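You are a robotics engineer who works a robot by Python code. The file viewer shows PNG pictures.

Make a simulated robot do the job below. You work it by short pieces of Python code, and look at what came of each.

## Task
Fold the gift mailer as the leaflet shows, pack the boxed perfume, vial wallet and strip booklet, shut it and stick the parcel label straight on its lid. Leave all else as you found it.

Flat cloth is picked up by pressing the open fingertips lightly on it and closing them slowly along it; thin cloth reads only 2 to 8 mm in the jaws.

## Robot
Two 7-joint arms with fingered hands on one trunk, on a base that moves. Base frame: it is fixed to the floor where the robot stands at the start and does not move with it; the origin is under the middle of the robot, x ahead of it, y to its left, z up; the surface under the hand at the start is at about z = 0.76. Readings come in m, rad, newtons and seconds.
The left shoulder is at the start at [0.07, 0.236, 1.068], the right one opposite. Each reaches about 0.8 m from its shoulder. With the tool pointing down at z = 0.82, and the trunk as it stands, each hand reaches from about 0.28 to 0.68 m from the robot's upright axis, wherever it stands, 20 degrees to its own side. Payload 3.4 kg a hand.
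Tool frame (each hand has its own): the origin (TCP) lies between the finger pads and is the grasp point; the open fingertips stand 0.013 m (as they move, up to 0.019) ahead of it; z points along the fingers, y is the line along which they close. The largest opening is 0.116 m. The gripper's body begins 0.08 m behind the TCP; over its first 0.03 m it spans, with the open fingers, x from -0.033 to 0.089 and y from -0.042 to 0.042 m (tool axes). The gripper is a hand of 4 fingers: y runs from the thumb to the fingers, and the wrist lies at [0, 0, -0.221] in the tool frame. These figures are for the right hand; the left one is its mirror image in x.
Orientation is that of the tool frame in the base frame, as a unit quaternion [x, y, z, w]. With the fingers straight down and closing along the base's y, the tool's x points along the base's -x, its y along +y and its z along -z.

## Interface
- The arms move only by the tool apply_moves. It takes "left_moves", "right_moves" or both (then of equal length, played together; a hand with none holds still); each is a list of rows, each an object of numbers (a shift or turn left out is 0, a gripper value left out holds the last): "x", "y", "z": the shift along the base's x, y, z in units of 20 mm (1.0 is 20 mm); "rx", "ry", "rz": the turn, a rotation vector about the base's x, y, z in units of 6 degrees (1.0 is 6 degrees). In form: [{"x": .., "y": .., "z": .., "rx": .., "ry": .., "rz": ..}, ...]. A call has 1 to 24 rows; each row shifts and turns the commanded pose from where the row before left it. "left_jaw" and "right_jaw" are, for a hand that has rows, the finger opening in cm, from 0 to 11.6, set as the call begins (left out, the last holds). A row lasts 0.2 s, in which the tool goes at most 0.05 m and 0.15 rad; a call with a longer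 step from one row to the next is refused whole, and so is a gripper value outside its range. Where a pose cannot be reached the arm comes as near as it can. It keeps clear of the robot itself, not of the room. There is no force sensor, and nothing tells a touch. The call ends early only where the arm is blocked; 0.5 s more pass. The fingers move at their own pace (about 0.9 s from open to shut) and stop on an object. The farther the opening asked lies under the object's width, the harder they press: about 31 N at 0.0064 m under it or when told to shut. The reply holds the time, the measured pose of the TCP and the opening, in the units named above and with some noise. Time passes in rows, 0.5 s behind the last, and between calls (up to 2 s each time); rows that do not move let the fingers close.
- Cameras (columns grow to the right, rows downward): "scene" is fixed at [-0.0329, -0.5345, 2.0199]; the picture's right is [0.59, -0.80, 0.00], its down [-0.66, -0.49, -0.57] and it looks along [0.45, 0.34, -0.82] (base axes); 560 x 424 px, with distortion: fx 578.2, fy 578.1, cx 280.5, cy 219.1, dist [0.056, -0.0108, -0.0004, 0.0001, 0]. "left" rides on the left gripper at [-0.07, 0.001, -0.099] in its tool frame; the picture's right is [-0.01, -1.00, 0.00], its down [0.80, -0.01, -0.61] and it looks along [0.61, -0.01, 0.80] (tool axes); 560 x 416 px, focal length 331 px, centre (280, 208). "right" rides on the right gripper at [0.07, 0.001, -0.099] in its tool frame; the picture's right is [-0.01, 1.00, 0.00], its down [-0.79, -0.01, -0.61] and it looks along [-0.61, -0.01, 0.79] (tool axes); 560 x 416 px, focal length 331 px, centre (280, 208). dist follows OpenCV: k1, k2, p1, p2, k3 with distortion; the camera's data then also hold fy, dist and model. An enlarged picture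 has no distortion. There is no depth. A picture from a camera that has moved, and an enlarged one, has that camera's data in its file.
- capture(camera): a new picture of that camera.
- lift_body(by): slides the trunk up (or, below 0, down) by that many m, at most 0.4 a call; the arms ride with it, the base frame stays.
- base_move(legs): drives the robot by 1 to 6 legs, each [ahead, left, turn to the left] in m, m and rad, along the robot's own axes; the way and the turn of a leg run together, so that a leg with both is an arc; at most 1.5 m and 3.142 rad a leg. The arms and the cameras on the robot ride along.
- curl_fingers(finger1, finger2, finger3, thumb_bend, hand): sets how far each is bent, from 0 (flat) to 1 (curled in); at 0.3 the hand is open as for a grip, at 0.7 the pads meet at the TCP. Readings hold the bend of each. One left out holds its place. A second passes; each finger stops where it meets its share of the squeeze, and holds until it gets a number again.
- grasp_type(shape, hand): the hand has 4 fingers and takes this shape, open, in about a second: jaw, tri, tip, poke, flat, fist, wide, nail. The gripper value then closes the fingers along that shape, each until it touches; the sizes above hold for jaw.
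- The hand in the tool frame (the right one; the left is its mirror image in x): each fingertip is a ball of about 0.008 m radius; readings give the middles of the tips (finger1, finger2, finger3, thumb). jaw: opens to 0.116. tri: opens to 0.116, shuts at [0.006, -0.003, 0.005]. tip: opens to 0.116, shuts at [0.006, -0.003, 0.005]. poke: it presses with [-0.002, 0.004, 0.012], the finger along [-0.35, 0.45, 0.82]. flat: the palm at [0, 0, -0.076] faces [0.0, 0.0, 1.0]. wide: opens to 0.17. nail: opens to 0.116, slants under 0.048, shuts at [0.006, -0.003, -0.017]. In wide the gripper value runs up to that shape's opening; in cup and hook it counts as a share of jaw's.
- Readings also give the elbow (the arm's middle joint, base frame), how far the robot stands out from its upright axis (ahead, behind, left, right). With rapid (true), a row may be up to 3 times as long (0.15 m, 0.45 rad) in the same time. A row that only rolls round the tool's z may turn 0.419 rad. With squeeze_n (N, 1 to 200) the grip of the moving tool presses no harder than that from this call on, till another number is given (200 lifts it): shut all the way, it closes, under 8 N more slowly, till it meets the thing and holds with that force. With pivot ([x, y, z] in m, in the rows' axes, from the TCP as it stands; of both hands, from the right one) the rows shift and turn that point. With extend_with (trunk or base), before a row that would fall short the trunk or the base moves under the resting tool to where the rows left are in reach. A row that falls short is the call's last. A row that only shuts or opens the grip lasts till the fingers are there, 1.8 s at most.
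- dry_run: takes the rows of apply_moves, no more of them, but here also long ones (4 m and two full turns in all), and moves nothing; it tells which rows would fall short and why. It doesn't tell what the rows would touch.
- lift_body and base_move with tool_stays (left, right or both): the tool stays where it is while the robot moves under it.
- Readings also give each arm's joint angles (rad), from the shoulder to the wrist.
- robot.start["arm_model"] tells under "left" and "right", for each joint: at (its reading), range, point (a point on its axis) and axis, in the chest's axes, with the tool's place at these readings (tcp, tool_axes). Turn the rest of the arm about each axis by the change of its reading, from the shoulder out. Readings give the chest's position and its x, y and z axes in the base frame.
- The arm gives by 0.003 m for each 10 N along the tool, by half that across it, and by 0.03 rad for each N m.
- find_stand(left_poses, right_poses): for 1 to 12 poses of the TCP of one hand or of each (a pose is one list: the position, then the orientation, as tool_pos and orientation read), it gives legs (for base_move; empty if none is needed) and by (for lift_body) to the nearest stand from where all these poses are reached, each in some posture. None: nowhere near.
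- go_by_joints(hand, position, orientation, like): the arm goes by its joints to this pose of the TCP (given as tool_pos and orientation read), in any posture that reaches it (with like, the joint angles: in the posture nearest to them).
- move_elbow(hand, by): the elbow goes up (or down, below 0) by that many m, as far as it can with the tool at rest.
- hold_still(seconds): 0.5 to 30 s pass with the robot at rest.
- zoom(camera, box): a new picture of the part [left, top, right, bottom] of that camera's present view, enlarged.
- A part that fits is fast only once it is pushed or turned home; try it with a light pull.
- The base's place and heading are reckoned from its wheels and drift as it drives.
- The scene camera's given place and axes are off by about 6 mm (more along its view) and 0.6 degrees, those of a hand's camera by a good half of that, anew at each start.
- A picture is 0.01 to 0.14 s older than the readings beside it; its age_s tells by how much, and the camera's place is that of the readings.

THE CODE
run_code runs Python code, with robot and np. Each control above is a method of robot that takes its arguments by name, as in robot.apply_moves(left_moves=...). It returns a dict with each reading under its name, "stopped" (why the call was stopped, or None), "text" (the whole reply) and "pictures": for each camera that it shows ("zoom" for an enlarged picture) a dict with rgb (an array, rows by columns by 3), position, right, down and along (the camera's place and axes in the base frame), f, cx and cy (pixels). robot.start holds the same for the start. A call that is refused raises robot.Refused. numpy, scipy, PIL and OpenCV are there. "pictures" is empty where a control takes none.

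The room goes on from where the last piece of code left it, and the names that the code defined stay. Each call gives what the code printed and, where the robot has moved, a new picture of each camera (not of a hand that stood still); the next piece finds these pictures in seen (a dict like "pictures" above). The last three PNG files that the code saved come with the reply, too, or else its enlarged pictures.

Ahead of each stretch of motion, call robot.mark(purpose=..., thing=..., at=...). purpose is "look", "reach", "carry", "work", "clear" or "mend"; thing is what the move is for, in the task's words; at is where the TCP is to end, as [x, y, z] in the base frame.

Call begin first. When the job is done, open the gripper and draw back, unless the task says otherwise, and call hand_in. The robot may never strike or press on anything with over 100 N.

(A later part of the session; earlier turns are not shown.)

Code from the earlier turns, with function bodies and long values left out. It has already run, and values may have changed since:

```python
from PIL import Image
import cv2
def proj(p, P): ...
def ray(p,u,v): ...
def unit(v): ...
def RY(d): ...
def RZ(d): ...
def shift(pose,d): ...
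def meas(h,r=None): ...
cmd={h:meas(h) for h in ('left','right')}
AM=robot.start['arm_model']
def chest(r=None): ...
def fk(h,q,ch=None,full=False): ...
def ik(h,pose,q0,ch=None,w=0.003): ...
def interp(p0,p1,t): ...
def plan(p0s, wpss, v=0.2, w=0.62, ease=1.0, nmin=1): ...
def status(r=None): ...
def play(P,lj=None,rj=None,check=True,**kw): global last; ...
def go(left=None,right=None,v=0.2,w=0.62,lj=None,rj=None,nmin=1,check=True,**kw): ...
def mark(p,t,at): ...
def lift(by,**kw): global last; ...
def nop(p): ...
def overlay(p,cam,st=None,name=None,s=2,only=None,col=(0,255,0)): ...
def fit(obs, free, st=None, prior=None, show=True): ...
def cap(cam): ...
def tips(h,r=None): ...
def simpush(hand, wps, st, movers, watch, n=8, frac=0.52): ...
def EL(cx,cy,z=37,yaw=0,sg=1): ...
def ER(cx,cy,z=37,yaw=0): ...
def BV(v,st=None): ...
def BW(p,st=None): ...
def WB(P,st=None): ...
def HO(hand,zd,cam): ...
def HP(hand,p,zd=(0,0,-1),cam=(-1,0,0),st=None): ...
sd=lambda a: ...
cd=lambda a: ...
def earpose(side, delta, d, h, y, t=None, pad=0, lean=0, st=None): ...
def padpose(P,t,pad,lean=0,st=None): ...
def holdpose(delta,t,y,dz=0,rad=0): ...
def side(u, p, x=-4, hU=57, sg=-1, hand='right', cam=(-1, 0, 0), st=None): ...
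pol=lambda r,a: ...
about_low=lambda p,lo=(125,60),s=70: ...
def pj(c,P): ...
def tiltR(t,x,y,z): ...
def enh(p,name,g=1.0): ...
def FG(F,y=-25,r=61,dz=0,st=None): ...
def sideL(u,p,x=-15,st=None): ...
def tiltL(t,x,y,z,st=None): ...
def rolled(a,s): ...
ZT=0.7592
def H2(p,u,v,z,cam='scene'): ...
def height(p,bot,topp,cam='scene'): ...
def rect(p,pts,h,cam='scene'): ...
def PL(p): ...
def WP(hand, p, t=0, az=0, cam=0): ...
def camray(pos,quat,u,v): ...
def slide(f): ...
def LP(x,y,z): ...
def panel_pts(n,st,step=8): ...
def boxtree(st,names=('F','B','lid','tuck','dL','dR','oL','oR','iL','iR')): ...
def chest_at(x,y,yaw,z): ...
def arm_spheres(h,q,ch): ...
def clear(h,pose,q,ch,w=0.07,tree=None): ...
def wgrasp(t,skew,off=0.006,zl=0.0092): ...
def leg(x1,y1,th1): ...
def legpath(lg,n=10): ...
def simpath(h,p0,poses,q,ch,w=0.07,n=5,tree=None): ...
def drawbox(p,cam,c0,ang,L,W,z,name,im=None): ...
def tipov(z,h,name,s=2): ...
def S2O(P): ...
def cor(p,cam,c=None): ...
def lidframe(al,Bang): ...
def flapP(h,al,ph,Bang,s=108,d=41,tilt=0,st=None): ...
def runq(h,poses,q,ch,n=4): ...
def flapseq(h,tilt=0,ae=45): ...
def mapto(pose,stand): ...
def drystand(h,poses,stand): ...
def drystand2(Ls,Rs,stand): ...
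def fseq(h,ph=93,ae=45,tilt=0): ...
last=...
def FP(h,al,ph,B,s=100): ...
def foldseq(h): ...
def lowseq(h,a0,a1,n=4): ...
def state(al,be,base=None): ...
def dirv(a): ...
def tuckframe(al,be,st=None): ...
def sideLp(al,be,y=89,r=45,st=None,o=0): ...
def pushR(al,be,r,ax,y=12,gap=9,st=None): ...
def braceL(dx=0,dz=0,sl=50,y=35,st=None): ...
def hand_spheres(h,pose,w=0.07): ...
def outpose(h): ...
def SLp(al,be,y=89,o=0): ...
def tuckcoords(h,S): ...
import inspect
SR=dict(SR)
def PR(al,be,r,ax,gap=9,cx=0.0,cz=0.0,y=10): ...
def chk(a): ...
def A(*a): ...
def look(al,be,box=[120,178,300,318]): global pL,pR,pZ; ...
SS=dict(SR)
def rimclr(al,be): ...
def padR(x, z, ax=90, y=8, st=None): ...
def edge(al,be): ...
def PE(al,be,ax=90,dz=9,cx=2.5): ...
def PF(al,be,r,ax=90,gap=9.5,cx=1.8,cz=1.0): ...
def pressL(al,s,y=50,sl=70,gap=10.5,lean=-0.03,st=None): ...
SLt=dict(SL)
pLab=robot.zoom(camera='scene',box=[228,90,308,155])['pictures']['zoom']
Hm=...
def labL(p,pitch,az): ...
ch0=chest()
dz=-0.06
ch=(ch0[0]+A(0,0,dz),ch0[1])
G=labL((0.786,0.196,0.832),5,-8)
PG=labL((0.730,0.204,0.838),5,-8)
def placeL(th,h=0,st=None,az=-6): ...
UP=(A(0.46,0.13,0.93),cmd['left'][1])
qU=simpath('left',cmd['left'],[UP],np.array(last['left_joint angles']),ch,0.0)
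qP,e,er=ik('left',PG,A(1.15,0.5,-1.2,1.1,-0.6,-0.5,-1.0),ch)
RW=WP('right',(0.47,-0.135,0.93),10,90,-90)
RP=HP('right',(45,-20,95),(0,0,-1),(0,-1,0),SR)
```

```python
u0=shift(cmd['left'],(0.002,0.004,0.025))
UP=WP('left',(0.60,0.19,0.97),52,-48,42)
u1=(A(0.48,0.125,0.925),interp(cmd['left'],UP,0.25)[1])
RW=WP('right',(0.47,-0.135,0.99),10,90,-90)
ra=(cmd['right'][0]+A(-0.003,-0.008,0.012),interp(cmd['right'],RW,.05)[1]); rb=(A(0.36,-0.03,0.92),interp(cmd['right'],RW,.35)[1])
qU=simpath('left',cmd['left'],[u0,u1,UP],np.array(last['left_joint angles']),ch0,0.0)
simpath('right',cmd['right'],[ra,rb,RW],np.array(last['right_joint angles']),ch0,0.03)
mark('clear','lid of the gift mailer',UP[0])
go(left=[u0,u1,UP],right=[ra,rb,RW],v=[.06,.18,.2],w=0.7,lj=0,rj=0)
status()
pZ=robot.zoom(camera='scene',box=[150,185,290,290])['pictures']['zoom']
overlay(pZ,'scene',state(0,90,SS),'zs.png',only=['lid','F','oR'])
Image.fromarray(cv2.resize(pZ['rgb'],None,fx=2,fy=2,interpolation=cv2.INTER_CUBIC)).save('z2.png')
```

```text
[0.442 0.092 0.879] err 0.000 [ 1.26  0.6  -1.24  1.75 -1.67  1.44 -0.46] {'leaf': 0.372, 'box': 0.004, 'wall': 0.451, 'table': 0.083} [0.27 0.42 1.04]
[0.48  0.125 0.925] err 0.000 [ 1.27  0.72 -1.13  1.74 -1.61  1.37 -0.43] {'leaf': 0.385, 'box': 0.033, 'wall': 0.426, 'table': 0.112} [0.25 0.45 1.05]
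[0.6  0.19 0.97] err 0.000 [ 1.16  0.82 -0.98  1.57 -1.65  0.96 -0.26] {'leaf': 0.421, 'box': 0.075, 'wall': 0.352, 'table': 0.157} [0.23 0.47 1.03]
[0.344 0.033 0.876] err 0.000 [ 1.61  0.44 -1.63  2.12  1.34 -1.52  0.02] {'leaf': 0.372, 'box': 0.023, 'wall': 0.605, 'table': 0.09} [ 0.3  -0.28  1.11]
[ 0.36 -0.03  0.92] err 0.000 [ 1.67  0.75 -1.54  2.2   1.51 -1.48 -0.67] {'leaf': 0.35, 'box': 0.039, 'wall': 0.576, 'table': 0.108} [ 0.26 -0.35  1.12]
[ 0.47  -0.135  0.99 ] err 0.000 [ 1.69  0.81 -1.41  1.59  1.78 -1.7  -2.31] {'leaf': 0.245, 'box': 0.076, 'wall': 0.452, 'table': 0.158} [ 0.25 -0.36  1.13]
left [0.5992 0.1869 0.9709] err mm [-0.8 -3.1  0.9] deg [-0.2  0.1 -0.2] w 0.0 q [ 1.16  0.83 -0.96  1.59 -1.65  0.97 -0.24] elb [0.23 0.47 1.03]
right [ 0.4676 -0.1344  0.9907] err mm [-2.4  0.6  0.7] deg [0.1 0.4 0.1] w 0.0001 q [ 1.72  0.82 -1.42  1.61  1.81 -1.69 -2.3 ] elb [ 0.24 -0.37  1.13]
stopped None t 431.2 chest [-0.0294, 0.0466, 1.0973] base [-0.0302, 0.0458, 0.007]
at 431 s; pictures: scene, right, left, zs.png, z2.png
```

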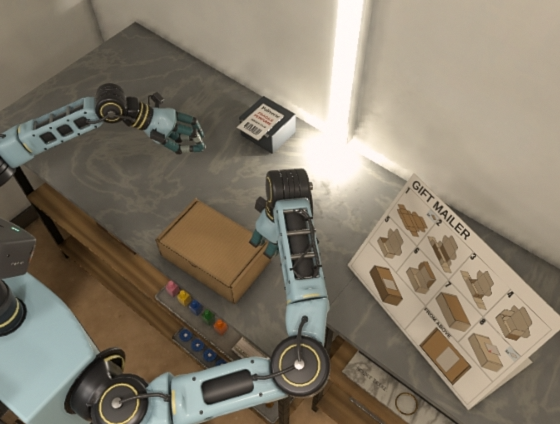

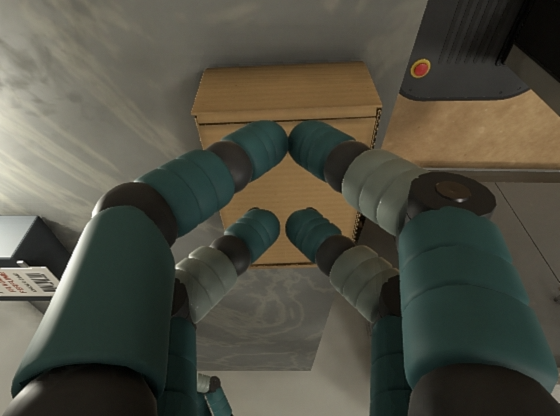

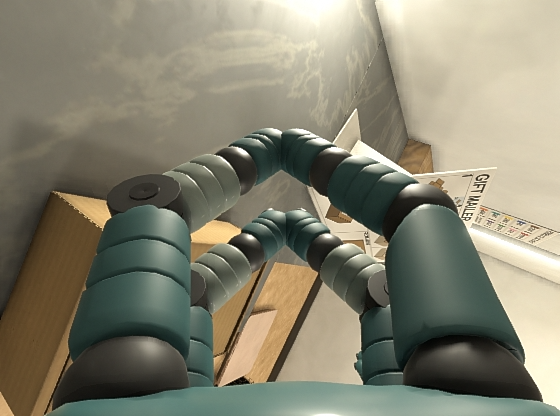

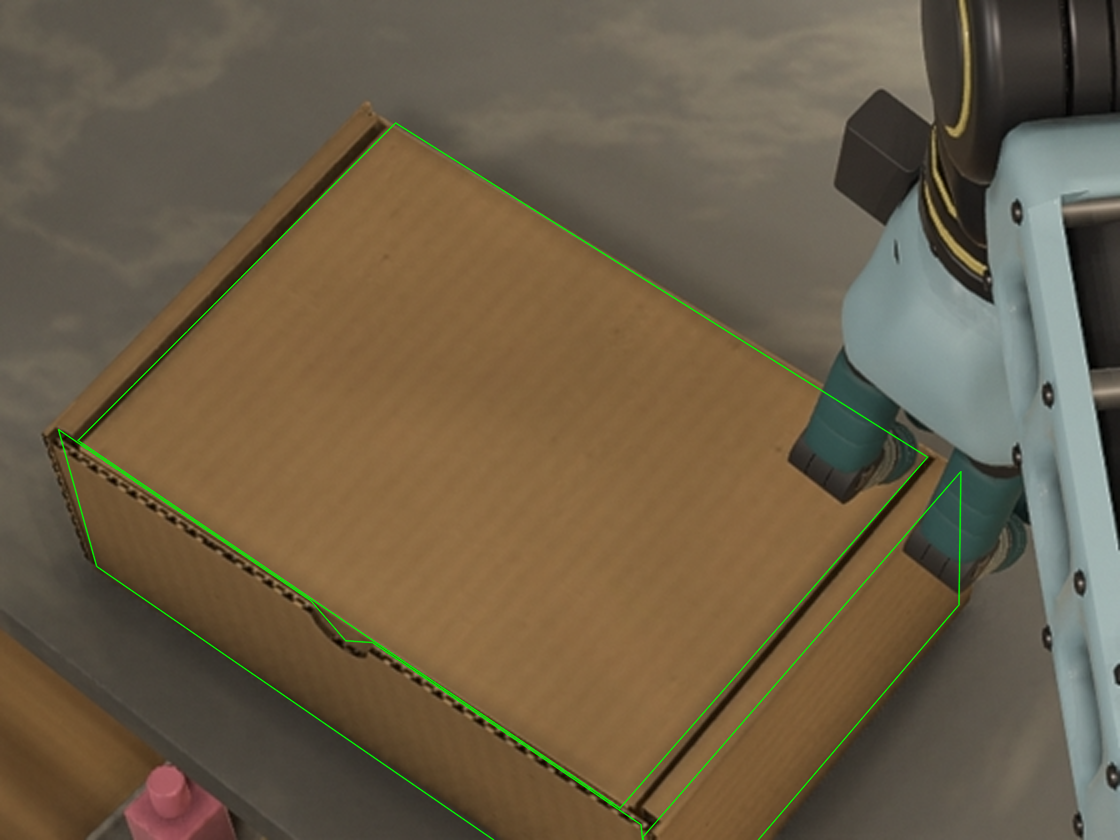

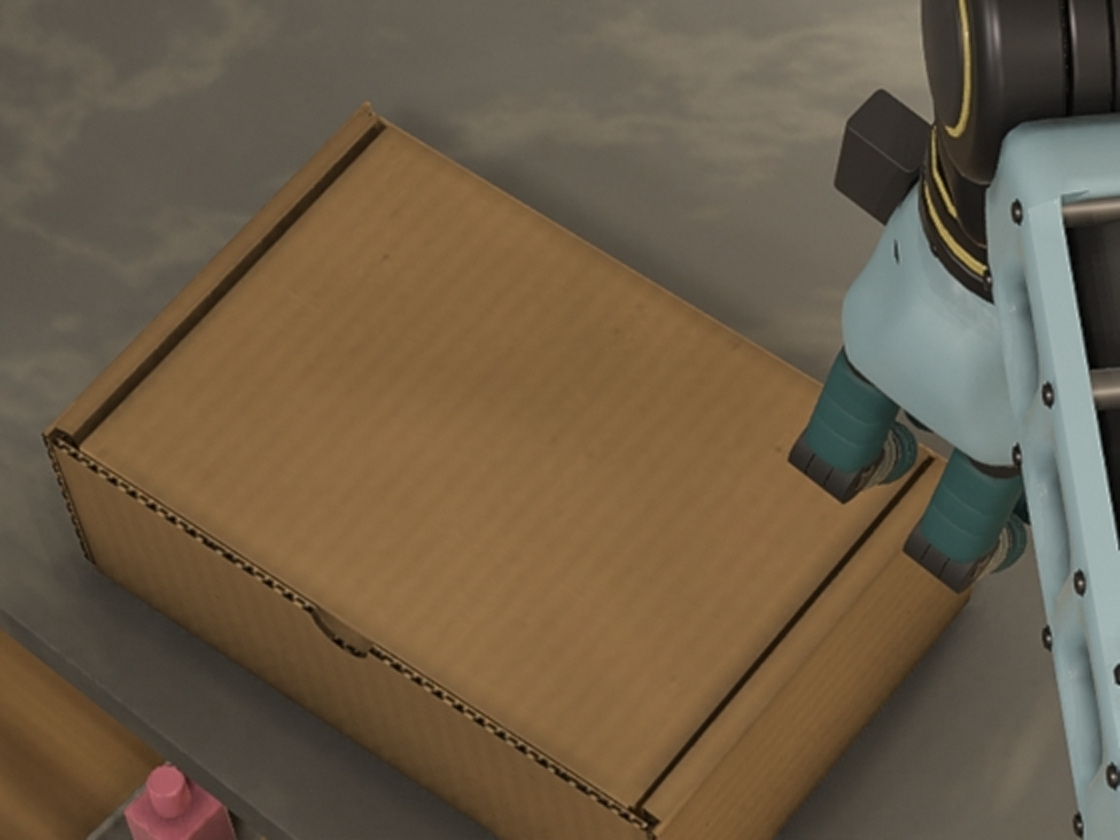

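```python
PG=labL((0.722,0.205,0.842),6,-8)
mark('reach','parcel label',PG[0])
lift(-0.06); status()
ch=chest(); qU=np.array(last['left_joint angles'])
qP,e,er=ik('left',PG,A(1.15,0.55,-1.25,1.2,-0.65,-0.5,-1.15),ch); print('qP',qP.round(2),e,er,fk('left',qP,ch,True)[2][3].round(2))
ok=True
for t in np.linspace(0,1,11):
    qq=qU+(qP-qU)*t; P_,R_=fk('left',qq,ch); c_=clear('left',(P_,R_),qq,ch,0.0); print(round(t,1),P_.round(3),{k:round(float(v),3) for k,v in c_.items()}); ok&=min(c_.values())>0.018
print(ok)
```

```text
left [0.5989 0.1892 0.9114] err mm [0. 0. 0.] deg [0. 0. 0.] w 0.0 q [ 1.15  0.82 -0.96  1.59 -1.66  0.97 -0.25] elb [0.23 0.47 0.97]
right [ 0.4669 -0.1347  0.9314] err mm [0. 0. 0.] deg [0. 0. 0.] w 0.0001 q [ 1.72  0.82 -1.43  1.61  1.81 -1.69 -2.3 ] elb [ 0.24 -0.37  1.07]
stopped None t 432.6 chest [-0.0304, 0.0476, 1.0377] base [-0.0302, 0.0458, 0.007]
qP [ 1.12  0.55 -1.42  1.25 -0.46 -0.56 -1.36] 1.799468183377227e-05 0.00024369404874181197 [0.26 0.4  0.93]
0.0 [0.596 0.188 0.913] {'leaf': 0.431, 'box': 0.076, 'wall': 0.356, 'table': 0.133}
0.1 [0.603 0.158 0.918] {'leaf': 0.405, 'box': 0.064, 'wall': 0.349, 'table': 0.13}
0.2 [0.612 0.135 0.924] {'leaf': 0.385, 'box': 0.062, 'wall': 0.34, 'table': 0.129}
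0.3 [0.624 0.121 0.931] {'leaf': 0.371, 'box': 0.07, 'wall': 0.329, 'table': 0.129}
0.4 [0.638 0.114 0.934] {'leaf': 0.362, 'box': 0.078, 'wall': 0.315, 'table': 0.128}
0.5 [0.655 0.115 0.934] {'leaf': 0.359, 'box': 0.077, 'wall': 0.299, 'table': 0.124}
0.6 [0.673 0.122 0.928] {'leaf': 0.363, 'box': 0.072, 'wall': 0.282, 'table': 0.115}
0.7 [0.691 0.136 0.915] {'leaf': 0.373, 'box': 0.066, 'wall': 0.266, 'table': 0.102}
0.8 [0.706 0.155 0.896] {'leaf': 0.388, 'box': 0.053, 'wall': 0.253, 'table': 0.083}
0.9 [0.717 0.179 0.872] {'leaf': 0.409, 'box': 0.04, 'wall': 0.244, 'table': 0.06}
1.0 [0.722 0.205 0.842] {'leaf': 0.427, 'box': 0.027, 'wall': 0.242, 'table': 0.033}
True
at 433 s; pictures: scene, right, left
```

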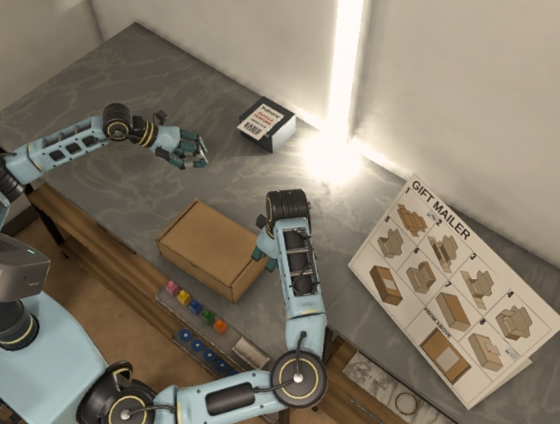

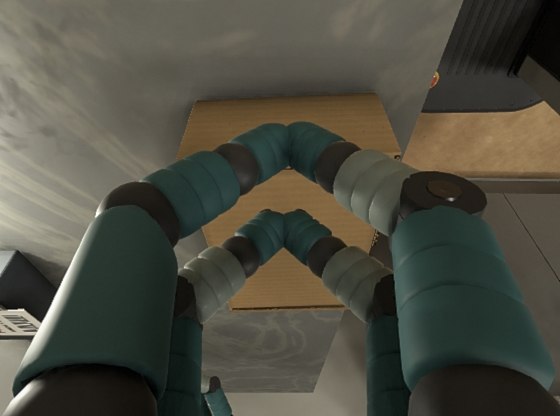

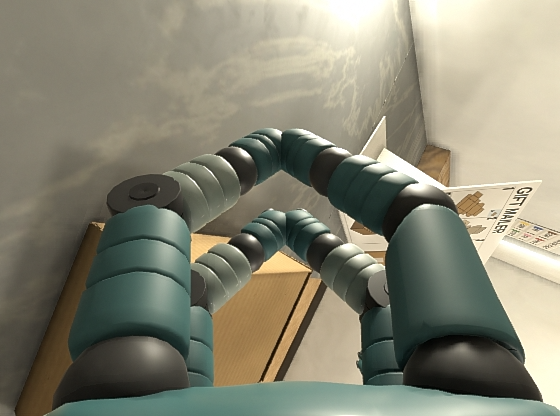

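```python
from scipy.spatial.transform import Rotation as Rot
PG=labL((0.712,0.206,0.853),6,-8)
qP,e,er=ik('left',PG,A(1.15,0.58,-1.4,1.3,-0.46,-0.56,-1.36),ch); print(qP.round(2),e,er)
mark('reach','parcel label',PG[0])
r=robot.go_by_joints(hand='left',position=[float(v) for v in PG[0]],orientation=[float(v) for v in Rot.from_matrix(PG[1]).as_quat()],like=[float(v) for v in qP]); last=r; cmd['left']=PG
print(r['text'][:300]); status()
pL=cap('left'); Image.fromarray(cv2.resize(pL['rgb'],None,fx=2,fy=2,interpolation=cv2.INTER_CUBIC)).save('l.png')
```

```text
[ 1.14  0.6  -1.43  1.34 -0.41 -0.6  -1.4 ] 5.820219638201411e-06 5.52267471641096e-05
clock: 434.7
left_tool_pos: [0.713, 0.205, 0.8531]
left_orientation: [-0.488, 0.561, -0.505, 0.438]
left_width: 0.0
left_shape: jaw
left_bend: [0.71, 0.72, 0.72, 0.7]
left_fingertips: [[-0.0189, 0.0064, 0.0038], [0.0194, 0.0049, 0.0046], [0.0188, -0.0045, 0.0044], [-0.0192, -0.0022, 0.0038]]
left_jo
left [0.713  0.205  0.8531] err mm [ 1.  -1.   0.1] deg [-0.1  0.1 -0. ] w 0.0 q [ 1.13  0.61 -1.42  1.36 -0.4  -0.6  -1.41] elb [0.25 0.42 0.94]
right [ 0.4673 -0.1338  0.9309] err mm [ 0.4  0.9 -0.5] deg [0. 0. 0.] w 0.0001 q [ 1.72  0.82 -1.43  1.61  1.81 -1.69 -2.3 ] elb [ 0.24 -0.37  1.07]
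stopped None t 434.7 chest [-0.0301, 0.0473, 1.0382] base [-0.0302, 0.0458, 0.007]
at 435 s; pictures: scene, left, l.png
```

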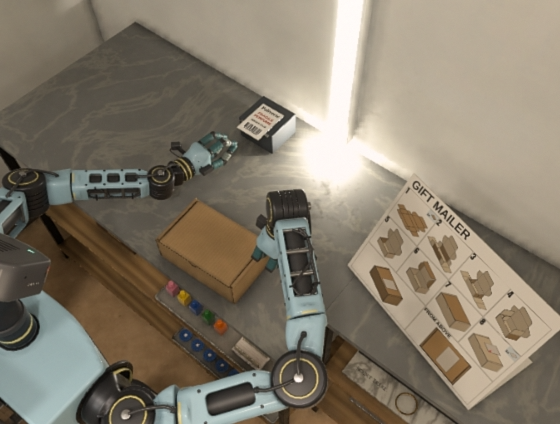

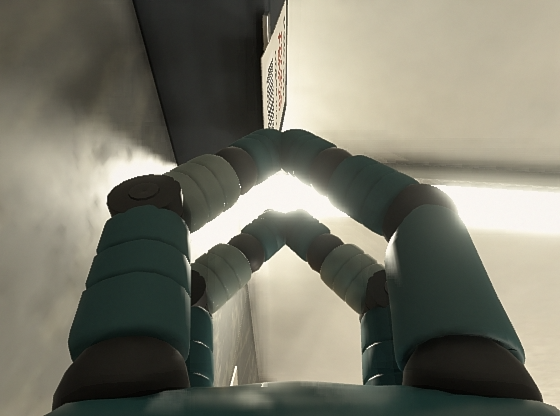

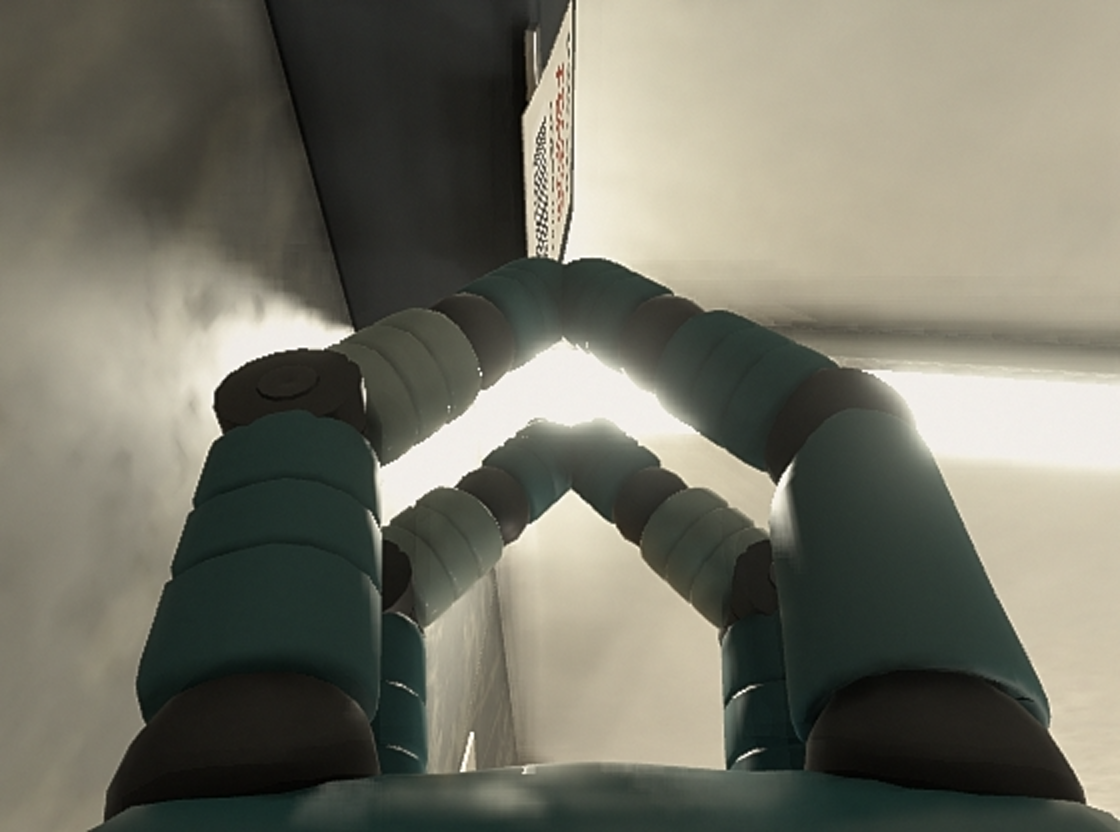

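```python
def tri(rays):
    M=np.zeros((3,3)); b=np.zeros(3)
    for o,d in rays: Pm=np.eye(3)-np.outer(d,d); M+=Pm; b+=Pm@o
    X=np.linalg.solve(M,b); return X,[round(float(np.linalg.norm((X-o)-d*((X-o)@d)))*1000,1) for o,d in rays]
zl=robot.zoom(camera='left',box=[225,0,325,140])['pictures']['zoom']
qL=cor(pL,'left'); qS=cor(pLab,'scene')
print(tri([ray(qL,523/2,116/2),ray(qS,159/2,482/2)]))
print(tri([ray(qL,529/2,26/2),ray(qS,190/2,390/2)]))
C4=np.array([H2(pLab,u,v,0.832,'scene') for u,v in [(159,482),(432,646),(768,331),(497,177)]])
im=cv2.resize(zl['rgb'],None,fx=2,fy=2,interpolation=cv2.INTER_CUBIC).copy()
uv=proj(cor(zl,'left'),C4)*2
cv2.polylines(im,[np.round(uv).astype(np.int32)],True,(0,255,0),1,cv2.LINE_AA); Image.fromarray(im).save('zl.png')
print(C4,qL['position'])
```

```text
(array([0.7794, 0.2317, 0.8343]), [0.1, 0.1])
(array([0.8048, 0.244 , 0.8331]), [0.5, 0.5])
[[0.7811 0.2334 0.832 ]
 [0.78   0.1576 0.832 ]
 [0.896  0.1564 0.832 ]
 [0.8969 0.2324 0.832 ]] [0.6229 0.2921 0.8587]
at 435 s; pictures: zl.png
```

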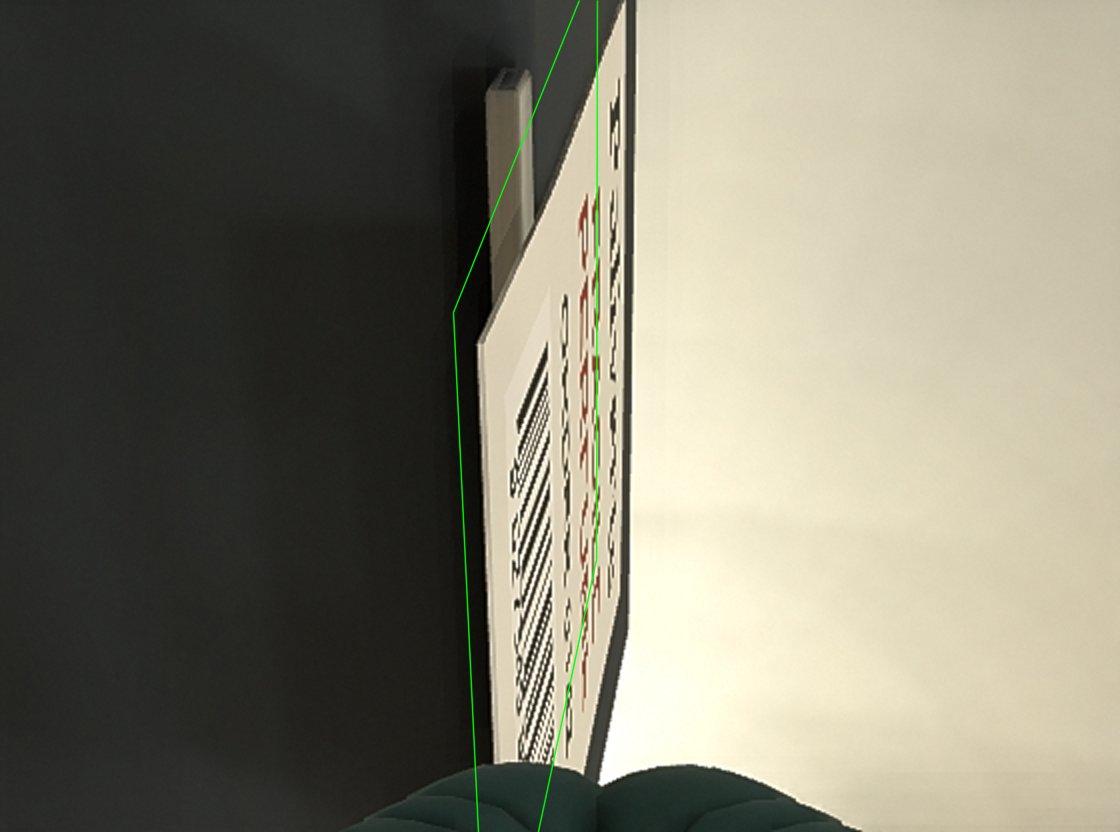

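```python
G=labL((0.7855,0.195,0.8345),4,-8); G0=labL((0.752,0.1997,0.837),4.5,-8)
simpath('left',cmd['left'],[G0,G],np.array(last['left_joint angles']),chest(),0.026)
mark('reach','parcel label',G[0])
go(left=[G0,G],v=[.06,.05],w=0.3,lj=2.6)
status(); print(np.array(tips('left')).round(4))
pL=cap('left'); zl=robot.zoom(camera='left',box=[180,70,380,260])['pictures']['zoom']; Image.fromarray(cv2.resize(zl['rgb'],None,fx=2,fy=2,interpolation=cv2.INTER_CUBIC)).save('zl.png')
z=robot.zoom(camera='scene',box=[215,90,305,160])['pictures']['zoom']; Image.fromarray(cv2.resize(z['rgb'],None,fx=2,fy=2,interpolation=cv2.INTER_CUBIC)).save('zs.png')
```

```text
[0.752 0.2   0.837] err 0.000 [ 1.11  0.42 -1.36  1.01 -0.62 -0.46 -1.25] {'leaf': 0.425, 'box': 0.019, 'wall': 0.211, 'table': 0.024} [0.27 0.37 0.93]
[0.786 0.195 0.834] err 0.000 [ 1.15  0.22 -1.31  0.63 -0.93 -0.31 -0.97] {'leaf': 0.423, 'box': 0.019, 'wall': 0.177, 'table': 0.021} [0.29 0.32 0.93]
left [0.784  0.1949 0.8339] err mm [-1.5 -0.1 -0.6] deg [-0.1 -0.1 -0.1] w 0.0244 q [ 1.13  0.24 -1.28  0.68 -0.91 -0.32 -1.02] elb [0.28 0.32 0.93]
right [ 0.4673 -0.134   0.9309] err mm [ 0.4  0.7 -0.5] deg [0. 0. 0.] w 0.0001 q [ 1.72  0.82 -1.43  1.61  1.81 -1.69 -2.3 ] elb [ 0.24 -0.37  1.07]
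stopped None t 437.6 chest [-0.0299, 0.0471, 1.0382] base [-0.0302, 0.0458, 0.007]
[[0.7891 0.2133 0.8133]
 [0.785  0.1755 0.812 ]
 [0.7874 0.1746 0.8548]
 [0.7936 0.2131 0.8544]]
at 438 s; pictures: scene, left, zl.png, zs.png
```

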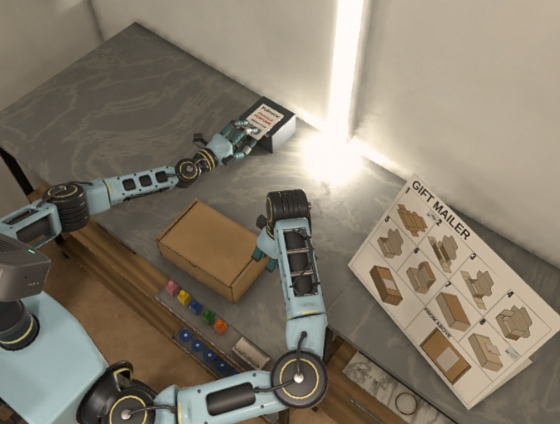

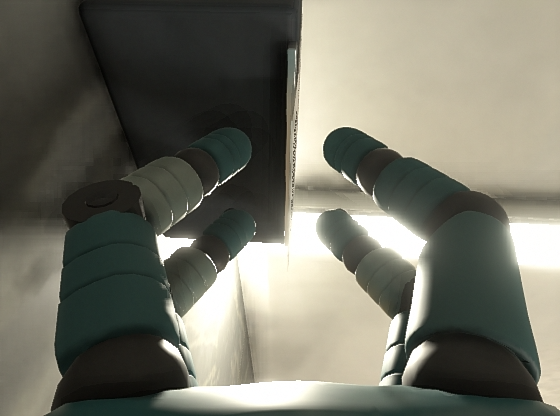

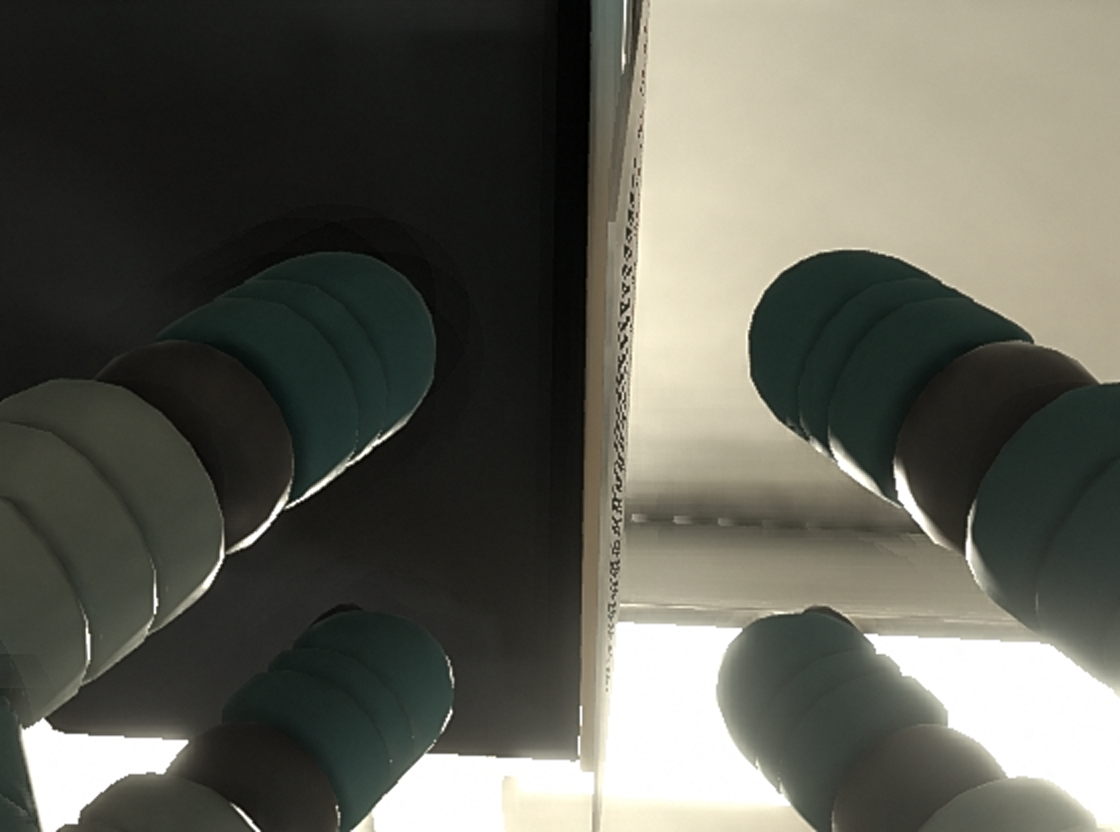

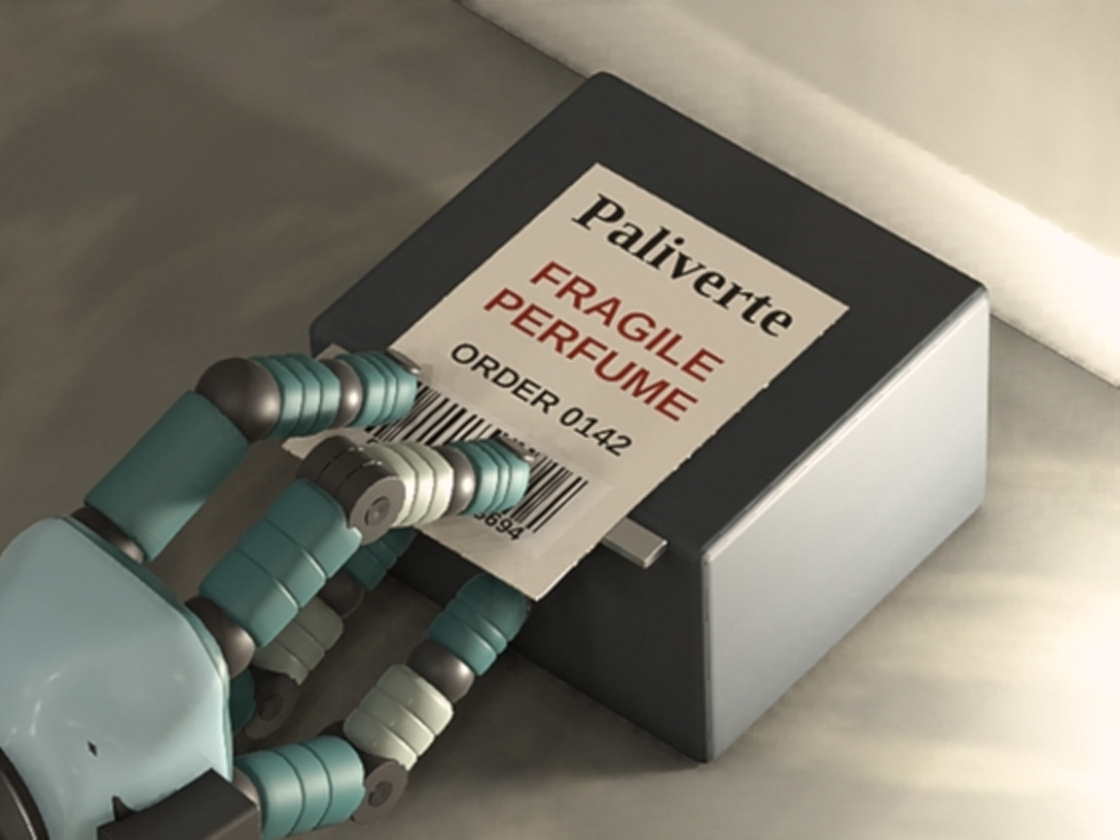

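```python
G2=shift(G,(0.003,0,0.0015))
mark('reach','parcel label',G2[0])
P=plan(cmd,{'left':[G2]},0.02,0.3,nmin=1); P['left']+= [G2]*6
play(P,lj=0,squeeze_n=20)
status(); print(np.array(tips('left')).round(4),last['left_bend'])
zl=robot.zoom(camera='left',box=[180,70,380,280])['pictures']['zoom']; Image.fromarray(cv2.resize(zl['rgb'],None,fx=2,fy=2,interpolation=cv2.INTER_CUBIC)).save('zl.png')
pG=robot.zoom(camera='scene',box=[215,90,305,160])['pictures']['zoom']; Image.fromarray(cv2.resize(pG['rgb'],None,fx=2,fy=2,interpolation=cv2.INTER_CUBIC)).save('zs.png')
```

```text
left [0.7888 0.1953 0.8353] err mm [ 0.3  0.3 -0.7] deg [ 0.  -0.2 -0.4] w 0.0001 q [ 1.14  0.22 -1.28  0.65 -0.94 -0.3  -0.99] elb [0.29 0.32 0.93]
right [ 0.4676 -0.1341  0.9307] err mm [ 0.7  0.6 -0.7] deg [0. 0. 0.] w 0.0001 q [ 1.72  0.82 -1.43  1.62  1.81 -1.69 -2.3 ] elb [ 0.24 -0.37  1.07]
stopped None t 439.7 chest [-0.0291, 0.0467, 1.0382] base [-0.0301, 0.0458, 0.007]
[[0.7946 0.2138 0.8296]
 [0.7905 0.176  0.8295]
 [0.7902 0.1754 0.8389]
 [0.7954 0.2137 0.8392]] [0.71, 0.71, 0.72, 0.7]
at 440 s; pictures: scene, left, zl.png, zs.png
```

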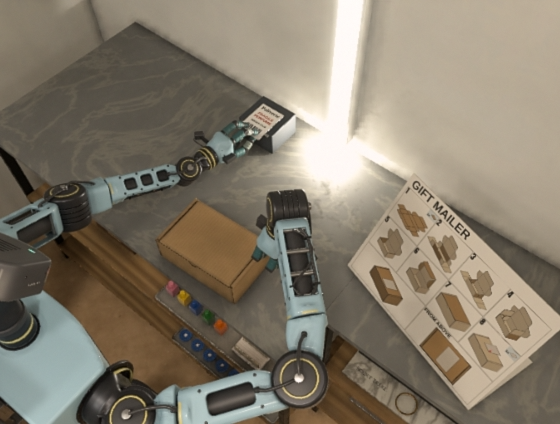

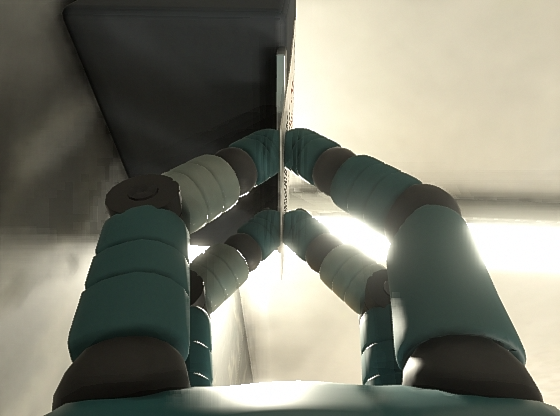

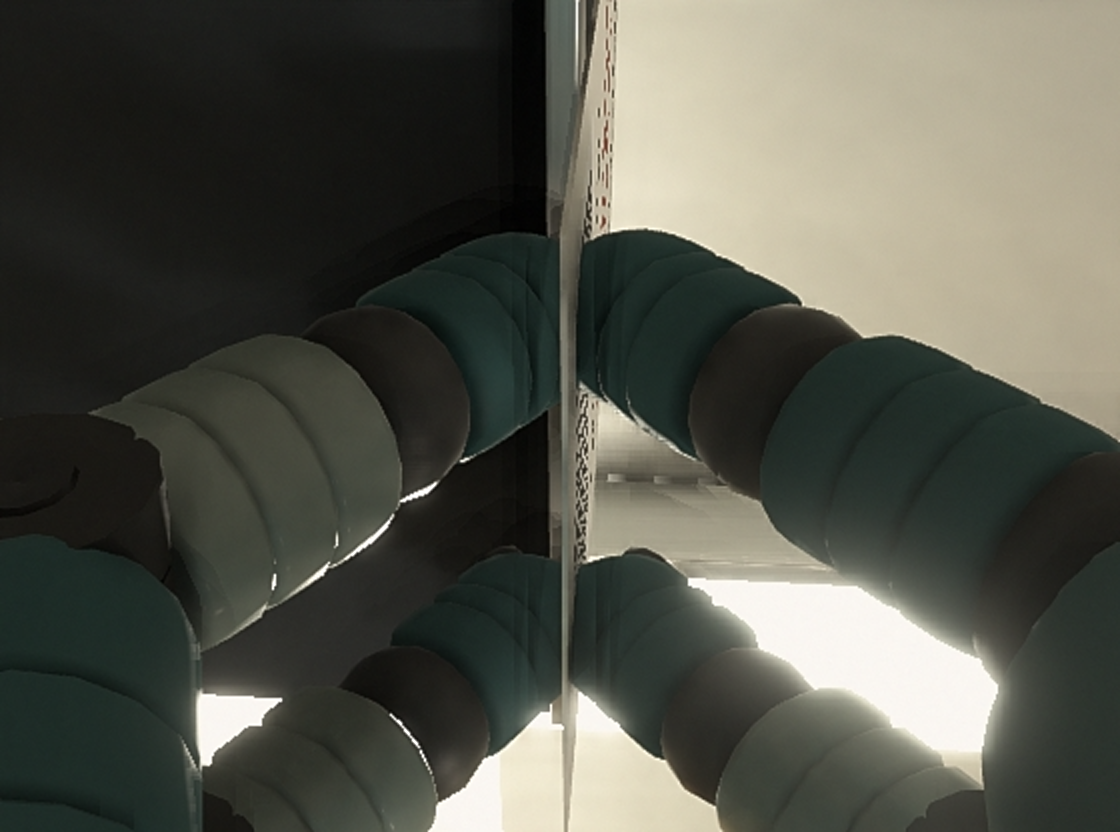

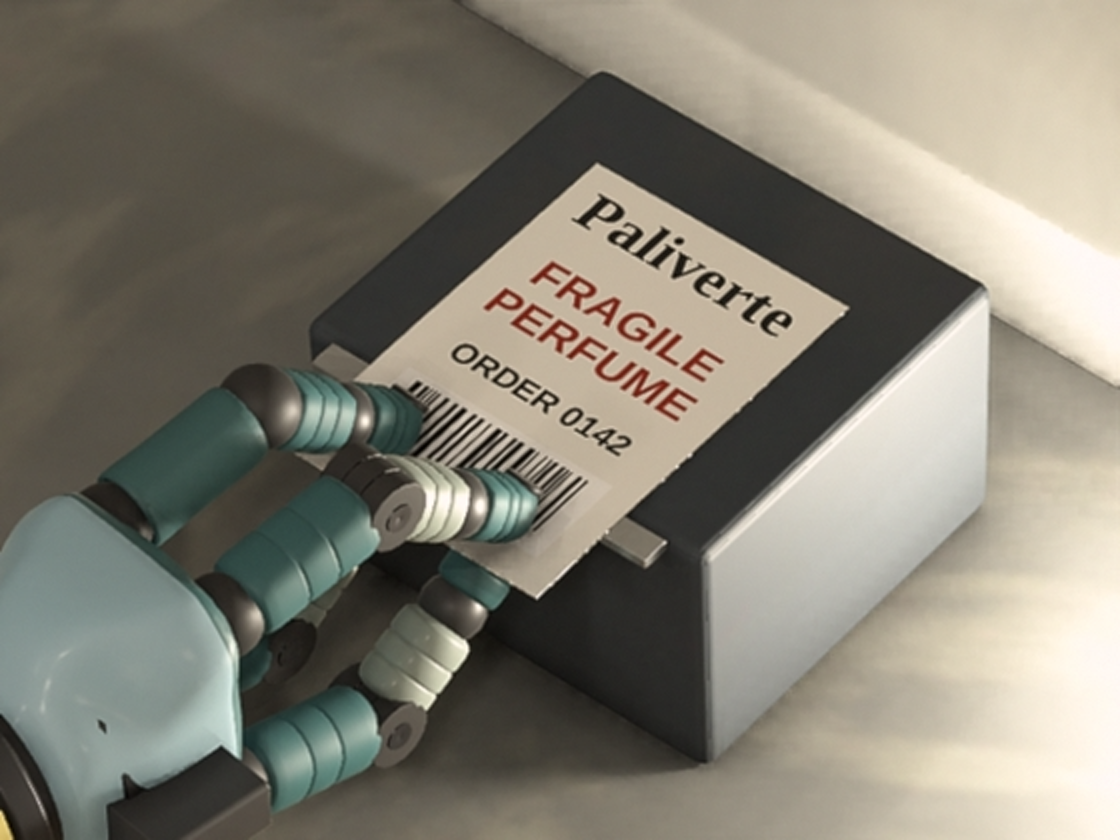

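```python
Gm=meas('left')
LC=np.array([H2(pLab,u,v,0.8343,'scene') for u,v in [(159,482),(432,646),(768,331),(497,177)]])
LCt=(LC-Gm[0])@Gm[1]; print(LC.round(4),(LCt*1000).round(1))
W=[shift(G2,(-0.012,0,0.005)),shift(G2,(-0.045,0,0.030))]
mark('carry','parcel label',W[-1][0])
go(left=W,v=[.025,.06],w=0.3)
status()
def labov(p,cam,name):
    Pm,Rm=meas('left'); C=Pm+LCt@Rm.T
    im=cv2.resize(p['rgb'],None,fx=2,fy=2,interpolation=cv2.INTER_CUBIC).copy()
    cv2.polylines(im,[np.round(proj(cor(p,cam),C)*2).astype(np.int32)],True,(0,255,0),1,cv2.LINE_AA); Image.fromarray(im).save(name)
zl=robot.zoom(camera='left',box=[180,0,380,280])['pictures']['zoom']; labov(zl,'left','zl.png')
pG=robot.zoom(camera='scene',box=[205,90,305,165])['pictures']['zoom']; labov(pG,'scene','zs.png')
```

```text
[[0.7795 0.2319 0.8343]
 [0.7785 0.1562 0.8343]
 [0.8942 0.1551 0.8343]
 [0.8951 0.2309 0.8343]] [[-34.8   2.  -14.4]
 [ 40.1   1.3  -4.5]
 [ 24.4  -6.3 109.9]
 [-50.7  -5.6  99.8]]
left [0.743  0.1954 0.8667] err mm [-0.5  0.4  0.7] deg [-0.2 -0.  -0.1] w 0.0001 q [ 1.15  0.49 -1.37  1.17 -0.47 -0.52 -1.38] elb [0.27 0.39 0.94]
right [ 0.4674 -0.1339  0.9309] err mm [ 0.5  0.8 -0.5] deg [0. 0. 0.] w 0.0001 q [ 1.72  0.82 -1.43  1.61  1.81 -1.69 -2.3 ] elb [ 0.24 -0.37  1.07]
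stopped None t 442.5 chest [-0.0296, 0.0469, 1.0382] base [-0.0302, 0.0458, 0.007]
at 443 s; pictures: scene, left, zl.png, zs.png
```

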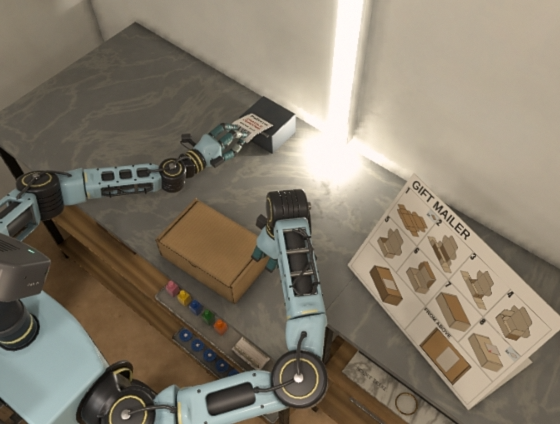

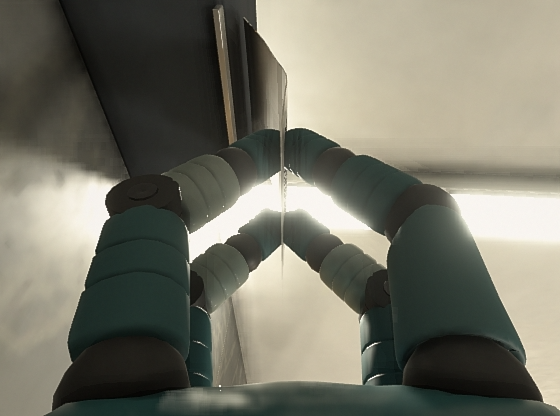

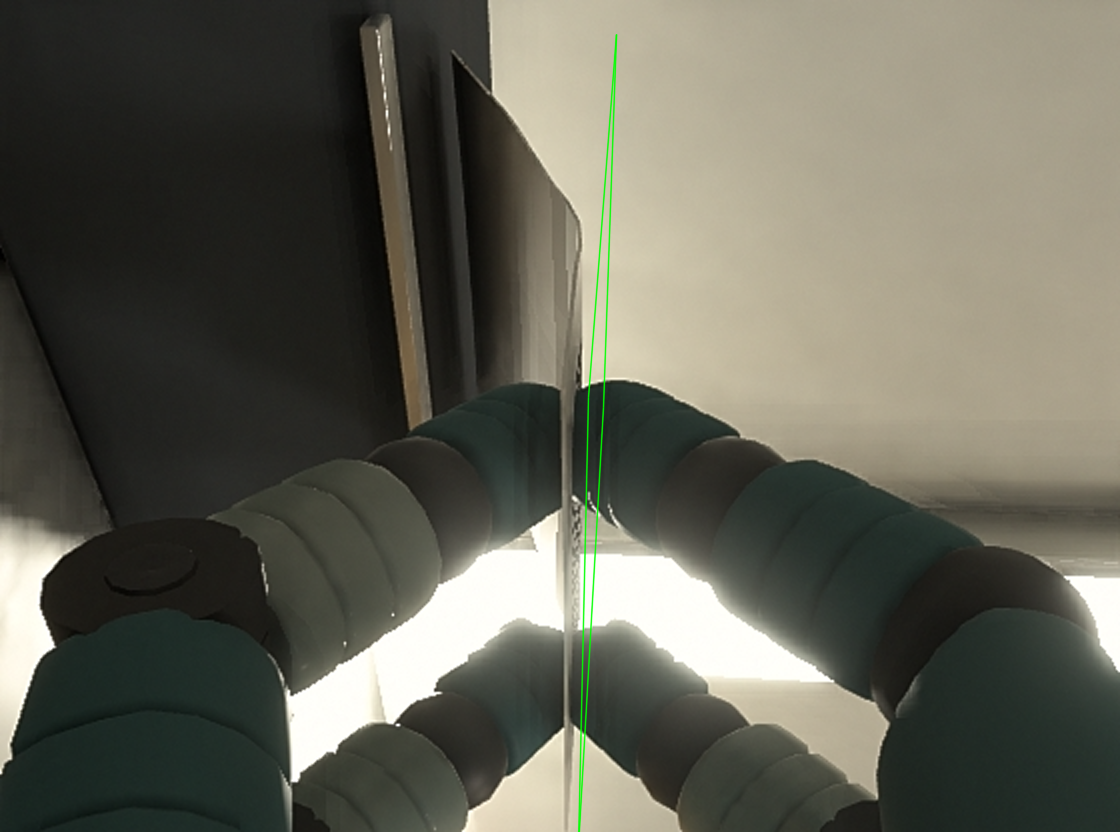

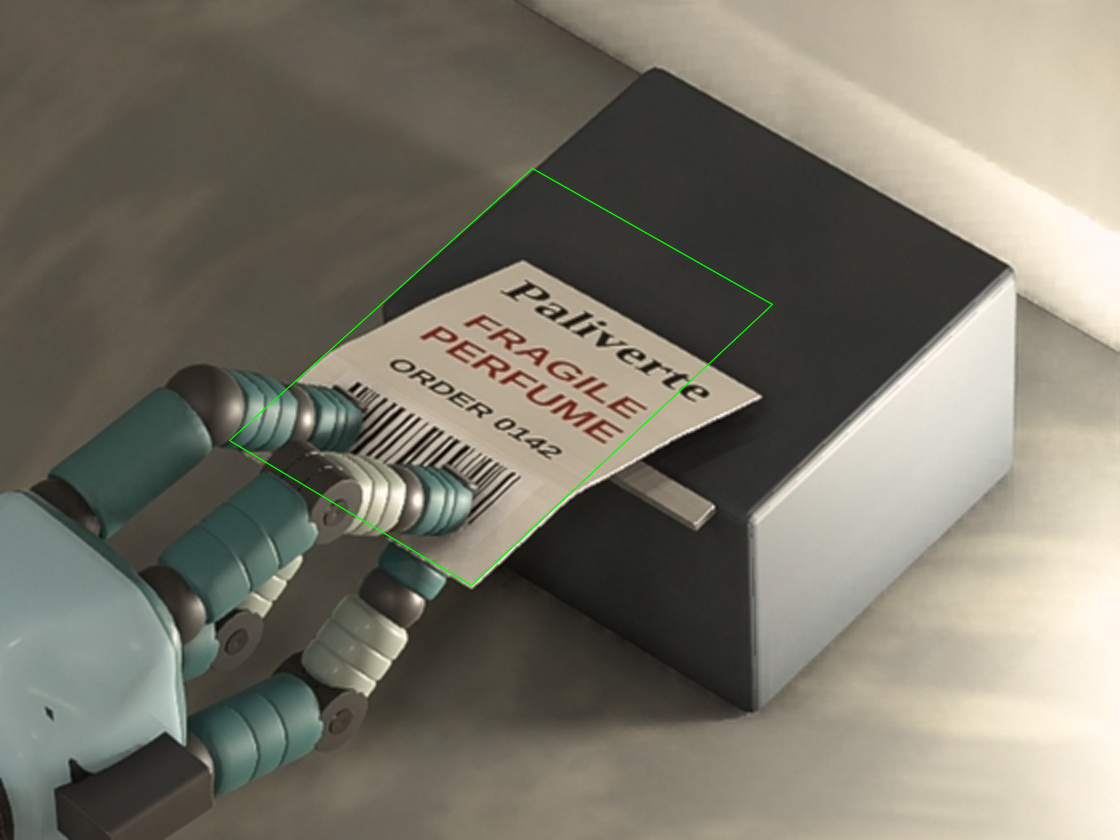

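```python
o_t=(LCt[0]+LCt[1])/2; ex_t=unit((LCt[2]+LCt[3])/2-o_t); ey_t=LCt[0]-LCt[1]+LCt[3]-LCt[2]; ey_t=unit(ey_t-ex_t*(ey_t@ex_t)); RL_t=np.column_stack([ex_t,ey_t,np.cross(ex_t,ey_t)])
o_t=o_t+RL_t[:,2]*0.0
SS=fit([(pZ,'scene',2,[(394,126,'lid',154.1,105.4),(80,445,'lid',301,105.4),(930,457,'lid',154.1,-105.4),(637,803,'lid',301,-105.4)])],['x','y','yaw'],state(0,90,SS))
def labpose(x,y,z,pitch,st=None,yaw=0):
    # front edge middle of the label at box coordinates x,y,z; pitch: nose down
    st=st or SS; Rl=RZ(st['yaw']+yaw)@RY(pitch); Rh=Rl@RL_t.T
    return (BW((x,y,z),st)-Rh@o_t,Rh)
print(RY(10)@A(1,0,0))
c1=(A(0.70,0.19,0.915),cmd['left'][1]); c2=labpose(60,45,178,4); c3=labpose(-15,0,178,8)
simpath('left',cmd['left'],[c1,c2,c3,labpose(-50,-20,140,20),labpose(-55,-20,112,25)],np.array(last['left_joint angles']),chest(),0.0)
mark('carry','parcel label',c3[0])
go(left=[c1,c2,c3],v=[.1,.16,.13],w=0.4)
status()
pG=robot.zoom(camera='scene',box=[150,150,290,290])['pictures']['zoom']; labov(pG,'scene','zs.png')
pR=cap('right'); labov(pR,'right','oR.png'); pL=cap('left'); labov(pL,'left','oL.png')
```

```text
{'x': (0.4556, 0.0009), 'y': (0.0365, 0.0007), 'yaw': (2.1, 0.4)}
res mm [0.2 0.8 1.5 1.9]
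[ 0.9848  0.     -0.1736]
[0.7   0.19  0.915] err 0.000 [ 1.22  0.65 -1.41  1.5  -0.26 -0.69 -1.54] {'leaf': 0.421, 'box': 0.029, 'wall': 0.229, 'table': 0.066} [0.26 0.43 0.96]
[0.524 0.085 0.938] err 0.000 [ 1.18  0.58 -1.45  2.14 -0.17 -1.43 -1.68] {'leaf': 0.358, 'box': 0.046, 'wall': 0.299, 'table': 0.11} [0.26 0.41 0.95]
[0.45  0.038 0.938] err 0.000 [ 1.16  0.38 -1.47  2.24 -0.16 -1.74 -1.71] {'leaf': 0.352, 'box': 0.052, 'wall': 0.455, 'table': 0.131} [0.28 0.36 0.94]
[0.416 0.016 0.898] err 0.000 [ 1.08  0.27 -1.44  2.23 -0.03 -1.85 -1.7 ] {'leaf': 0.342, 'box': 0.026, 'wall': 0.52, 'table': 0.103} [0.28 0.33 0.91]
[0.411 0.016 0.869] err 0.000 [ 1.04  0.28 -1.44  2.22  0.01 -1.83 -1.69] {'leaf': 0.336, 'box': 0.004, 'wall': 0.548, 'table': 0.079} [0.27 0.33 0.9 ]
left [0.4497 0.0389 0.9381] err mm [-0.7  1.2  0.4] deg [-0.1  0.  -0.2] w 0.0001 q [ 1.16  0.38 -1.47  2.26 -0.16 -1.74 -1.71] elb [0.28 0.36 0.94]
right [ 0.4673 -0.1343  0.9308] err mm [ 0.4  0.4 -0.6] deg [ 0.2 -0.  -0. ] w 0.0001 q [ 1.72  0.82 -1.43  1.61  1.81 -1.69 -2.3 ] elb [ 0.24 -0.37  1.07]
stopped None t 446.0 chest [-0.0316, 0.0469, 1.0388] base [-0.0302, 0.0458, 0.007]
at 446 s; pictures: scene, left, zs.png, oR.png, oL.png
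```

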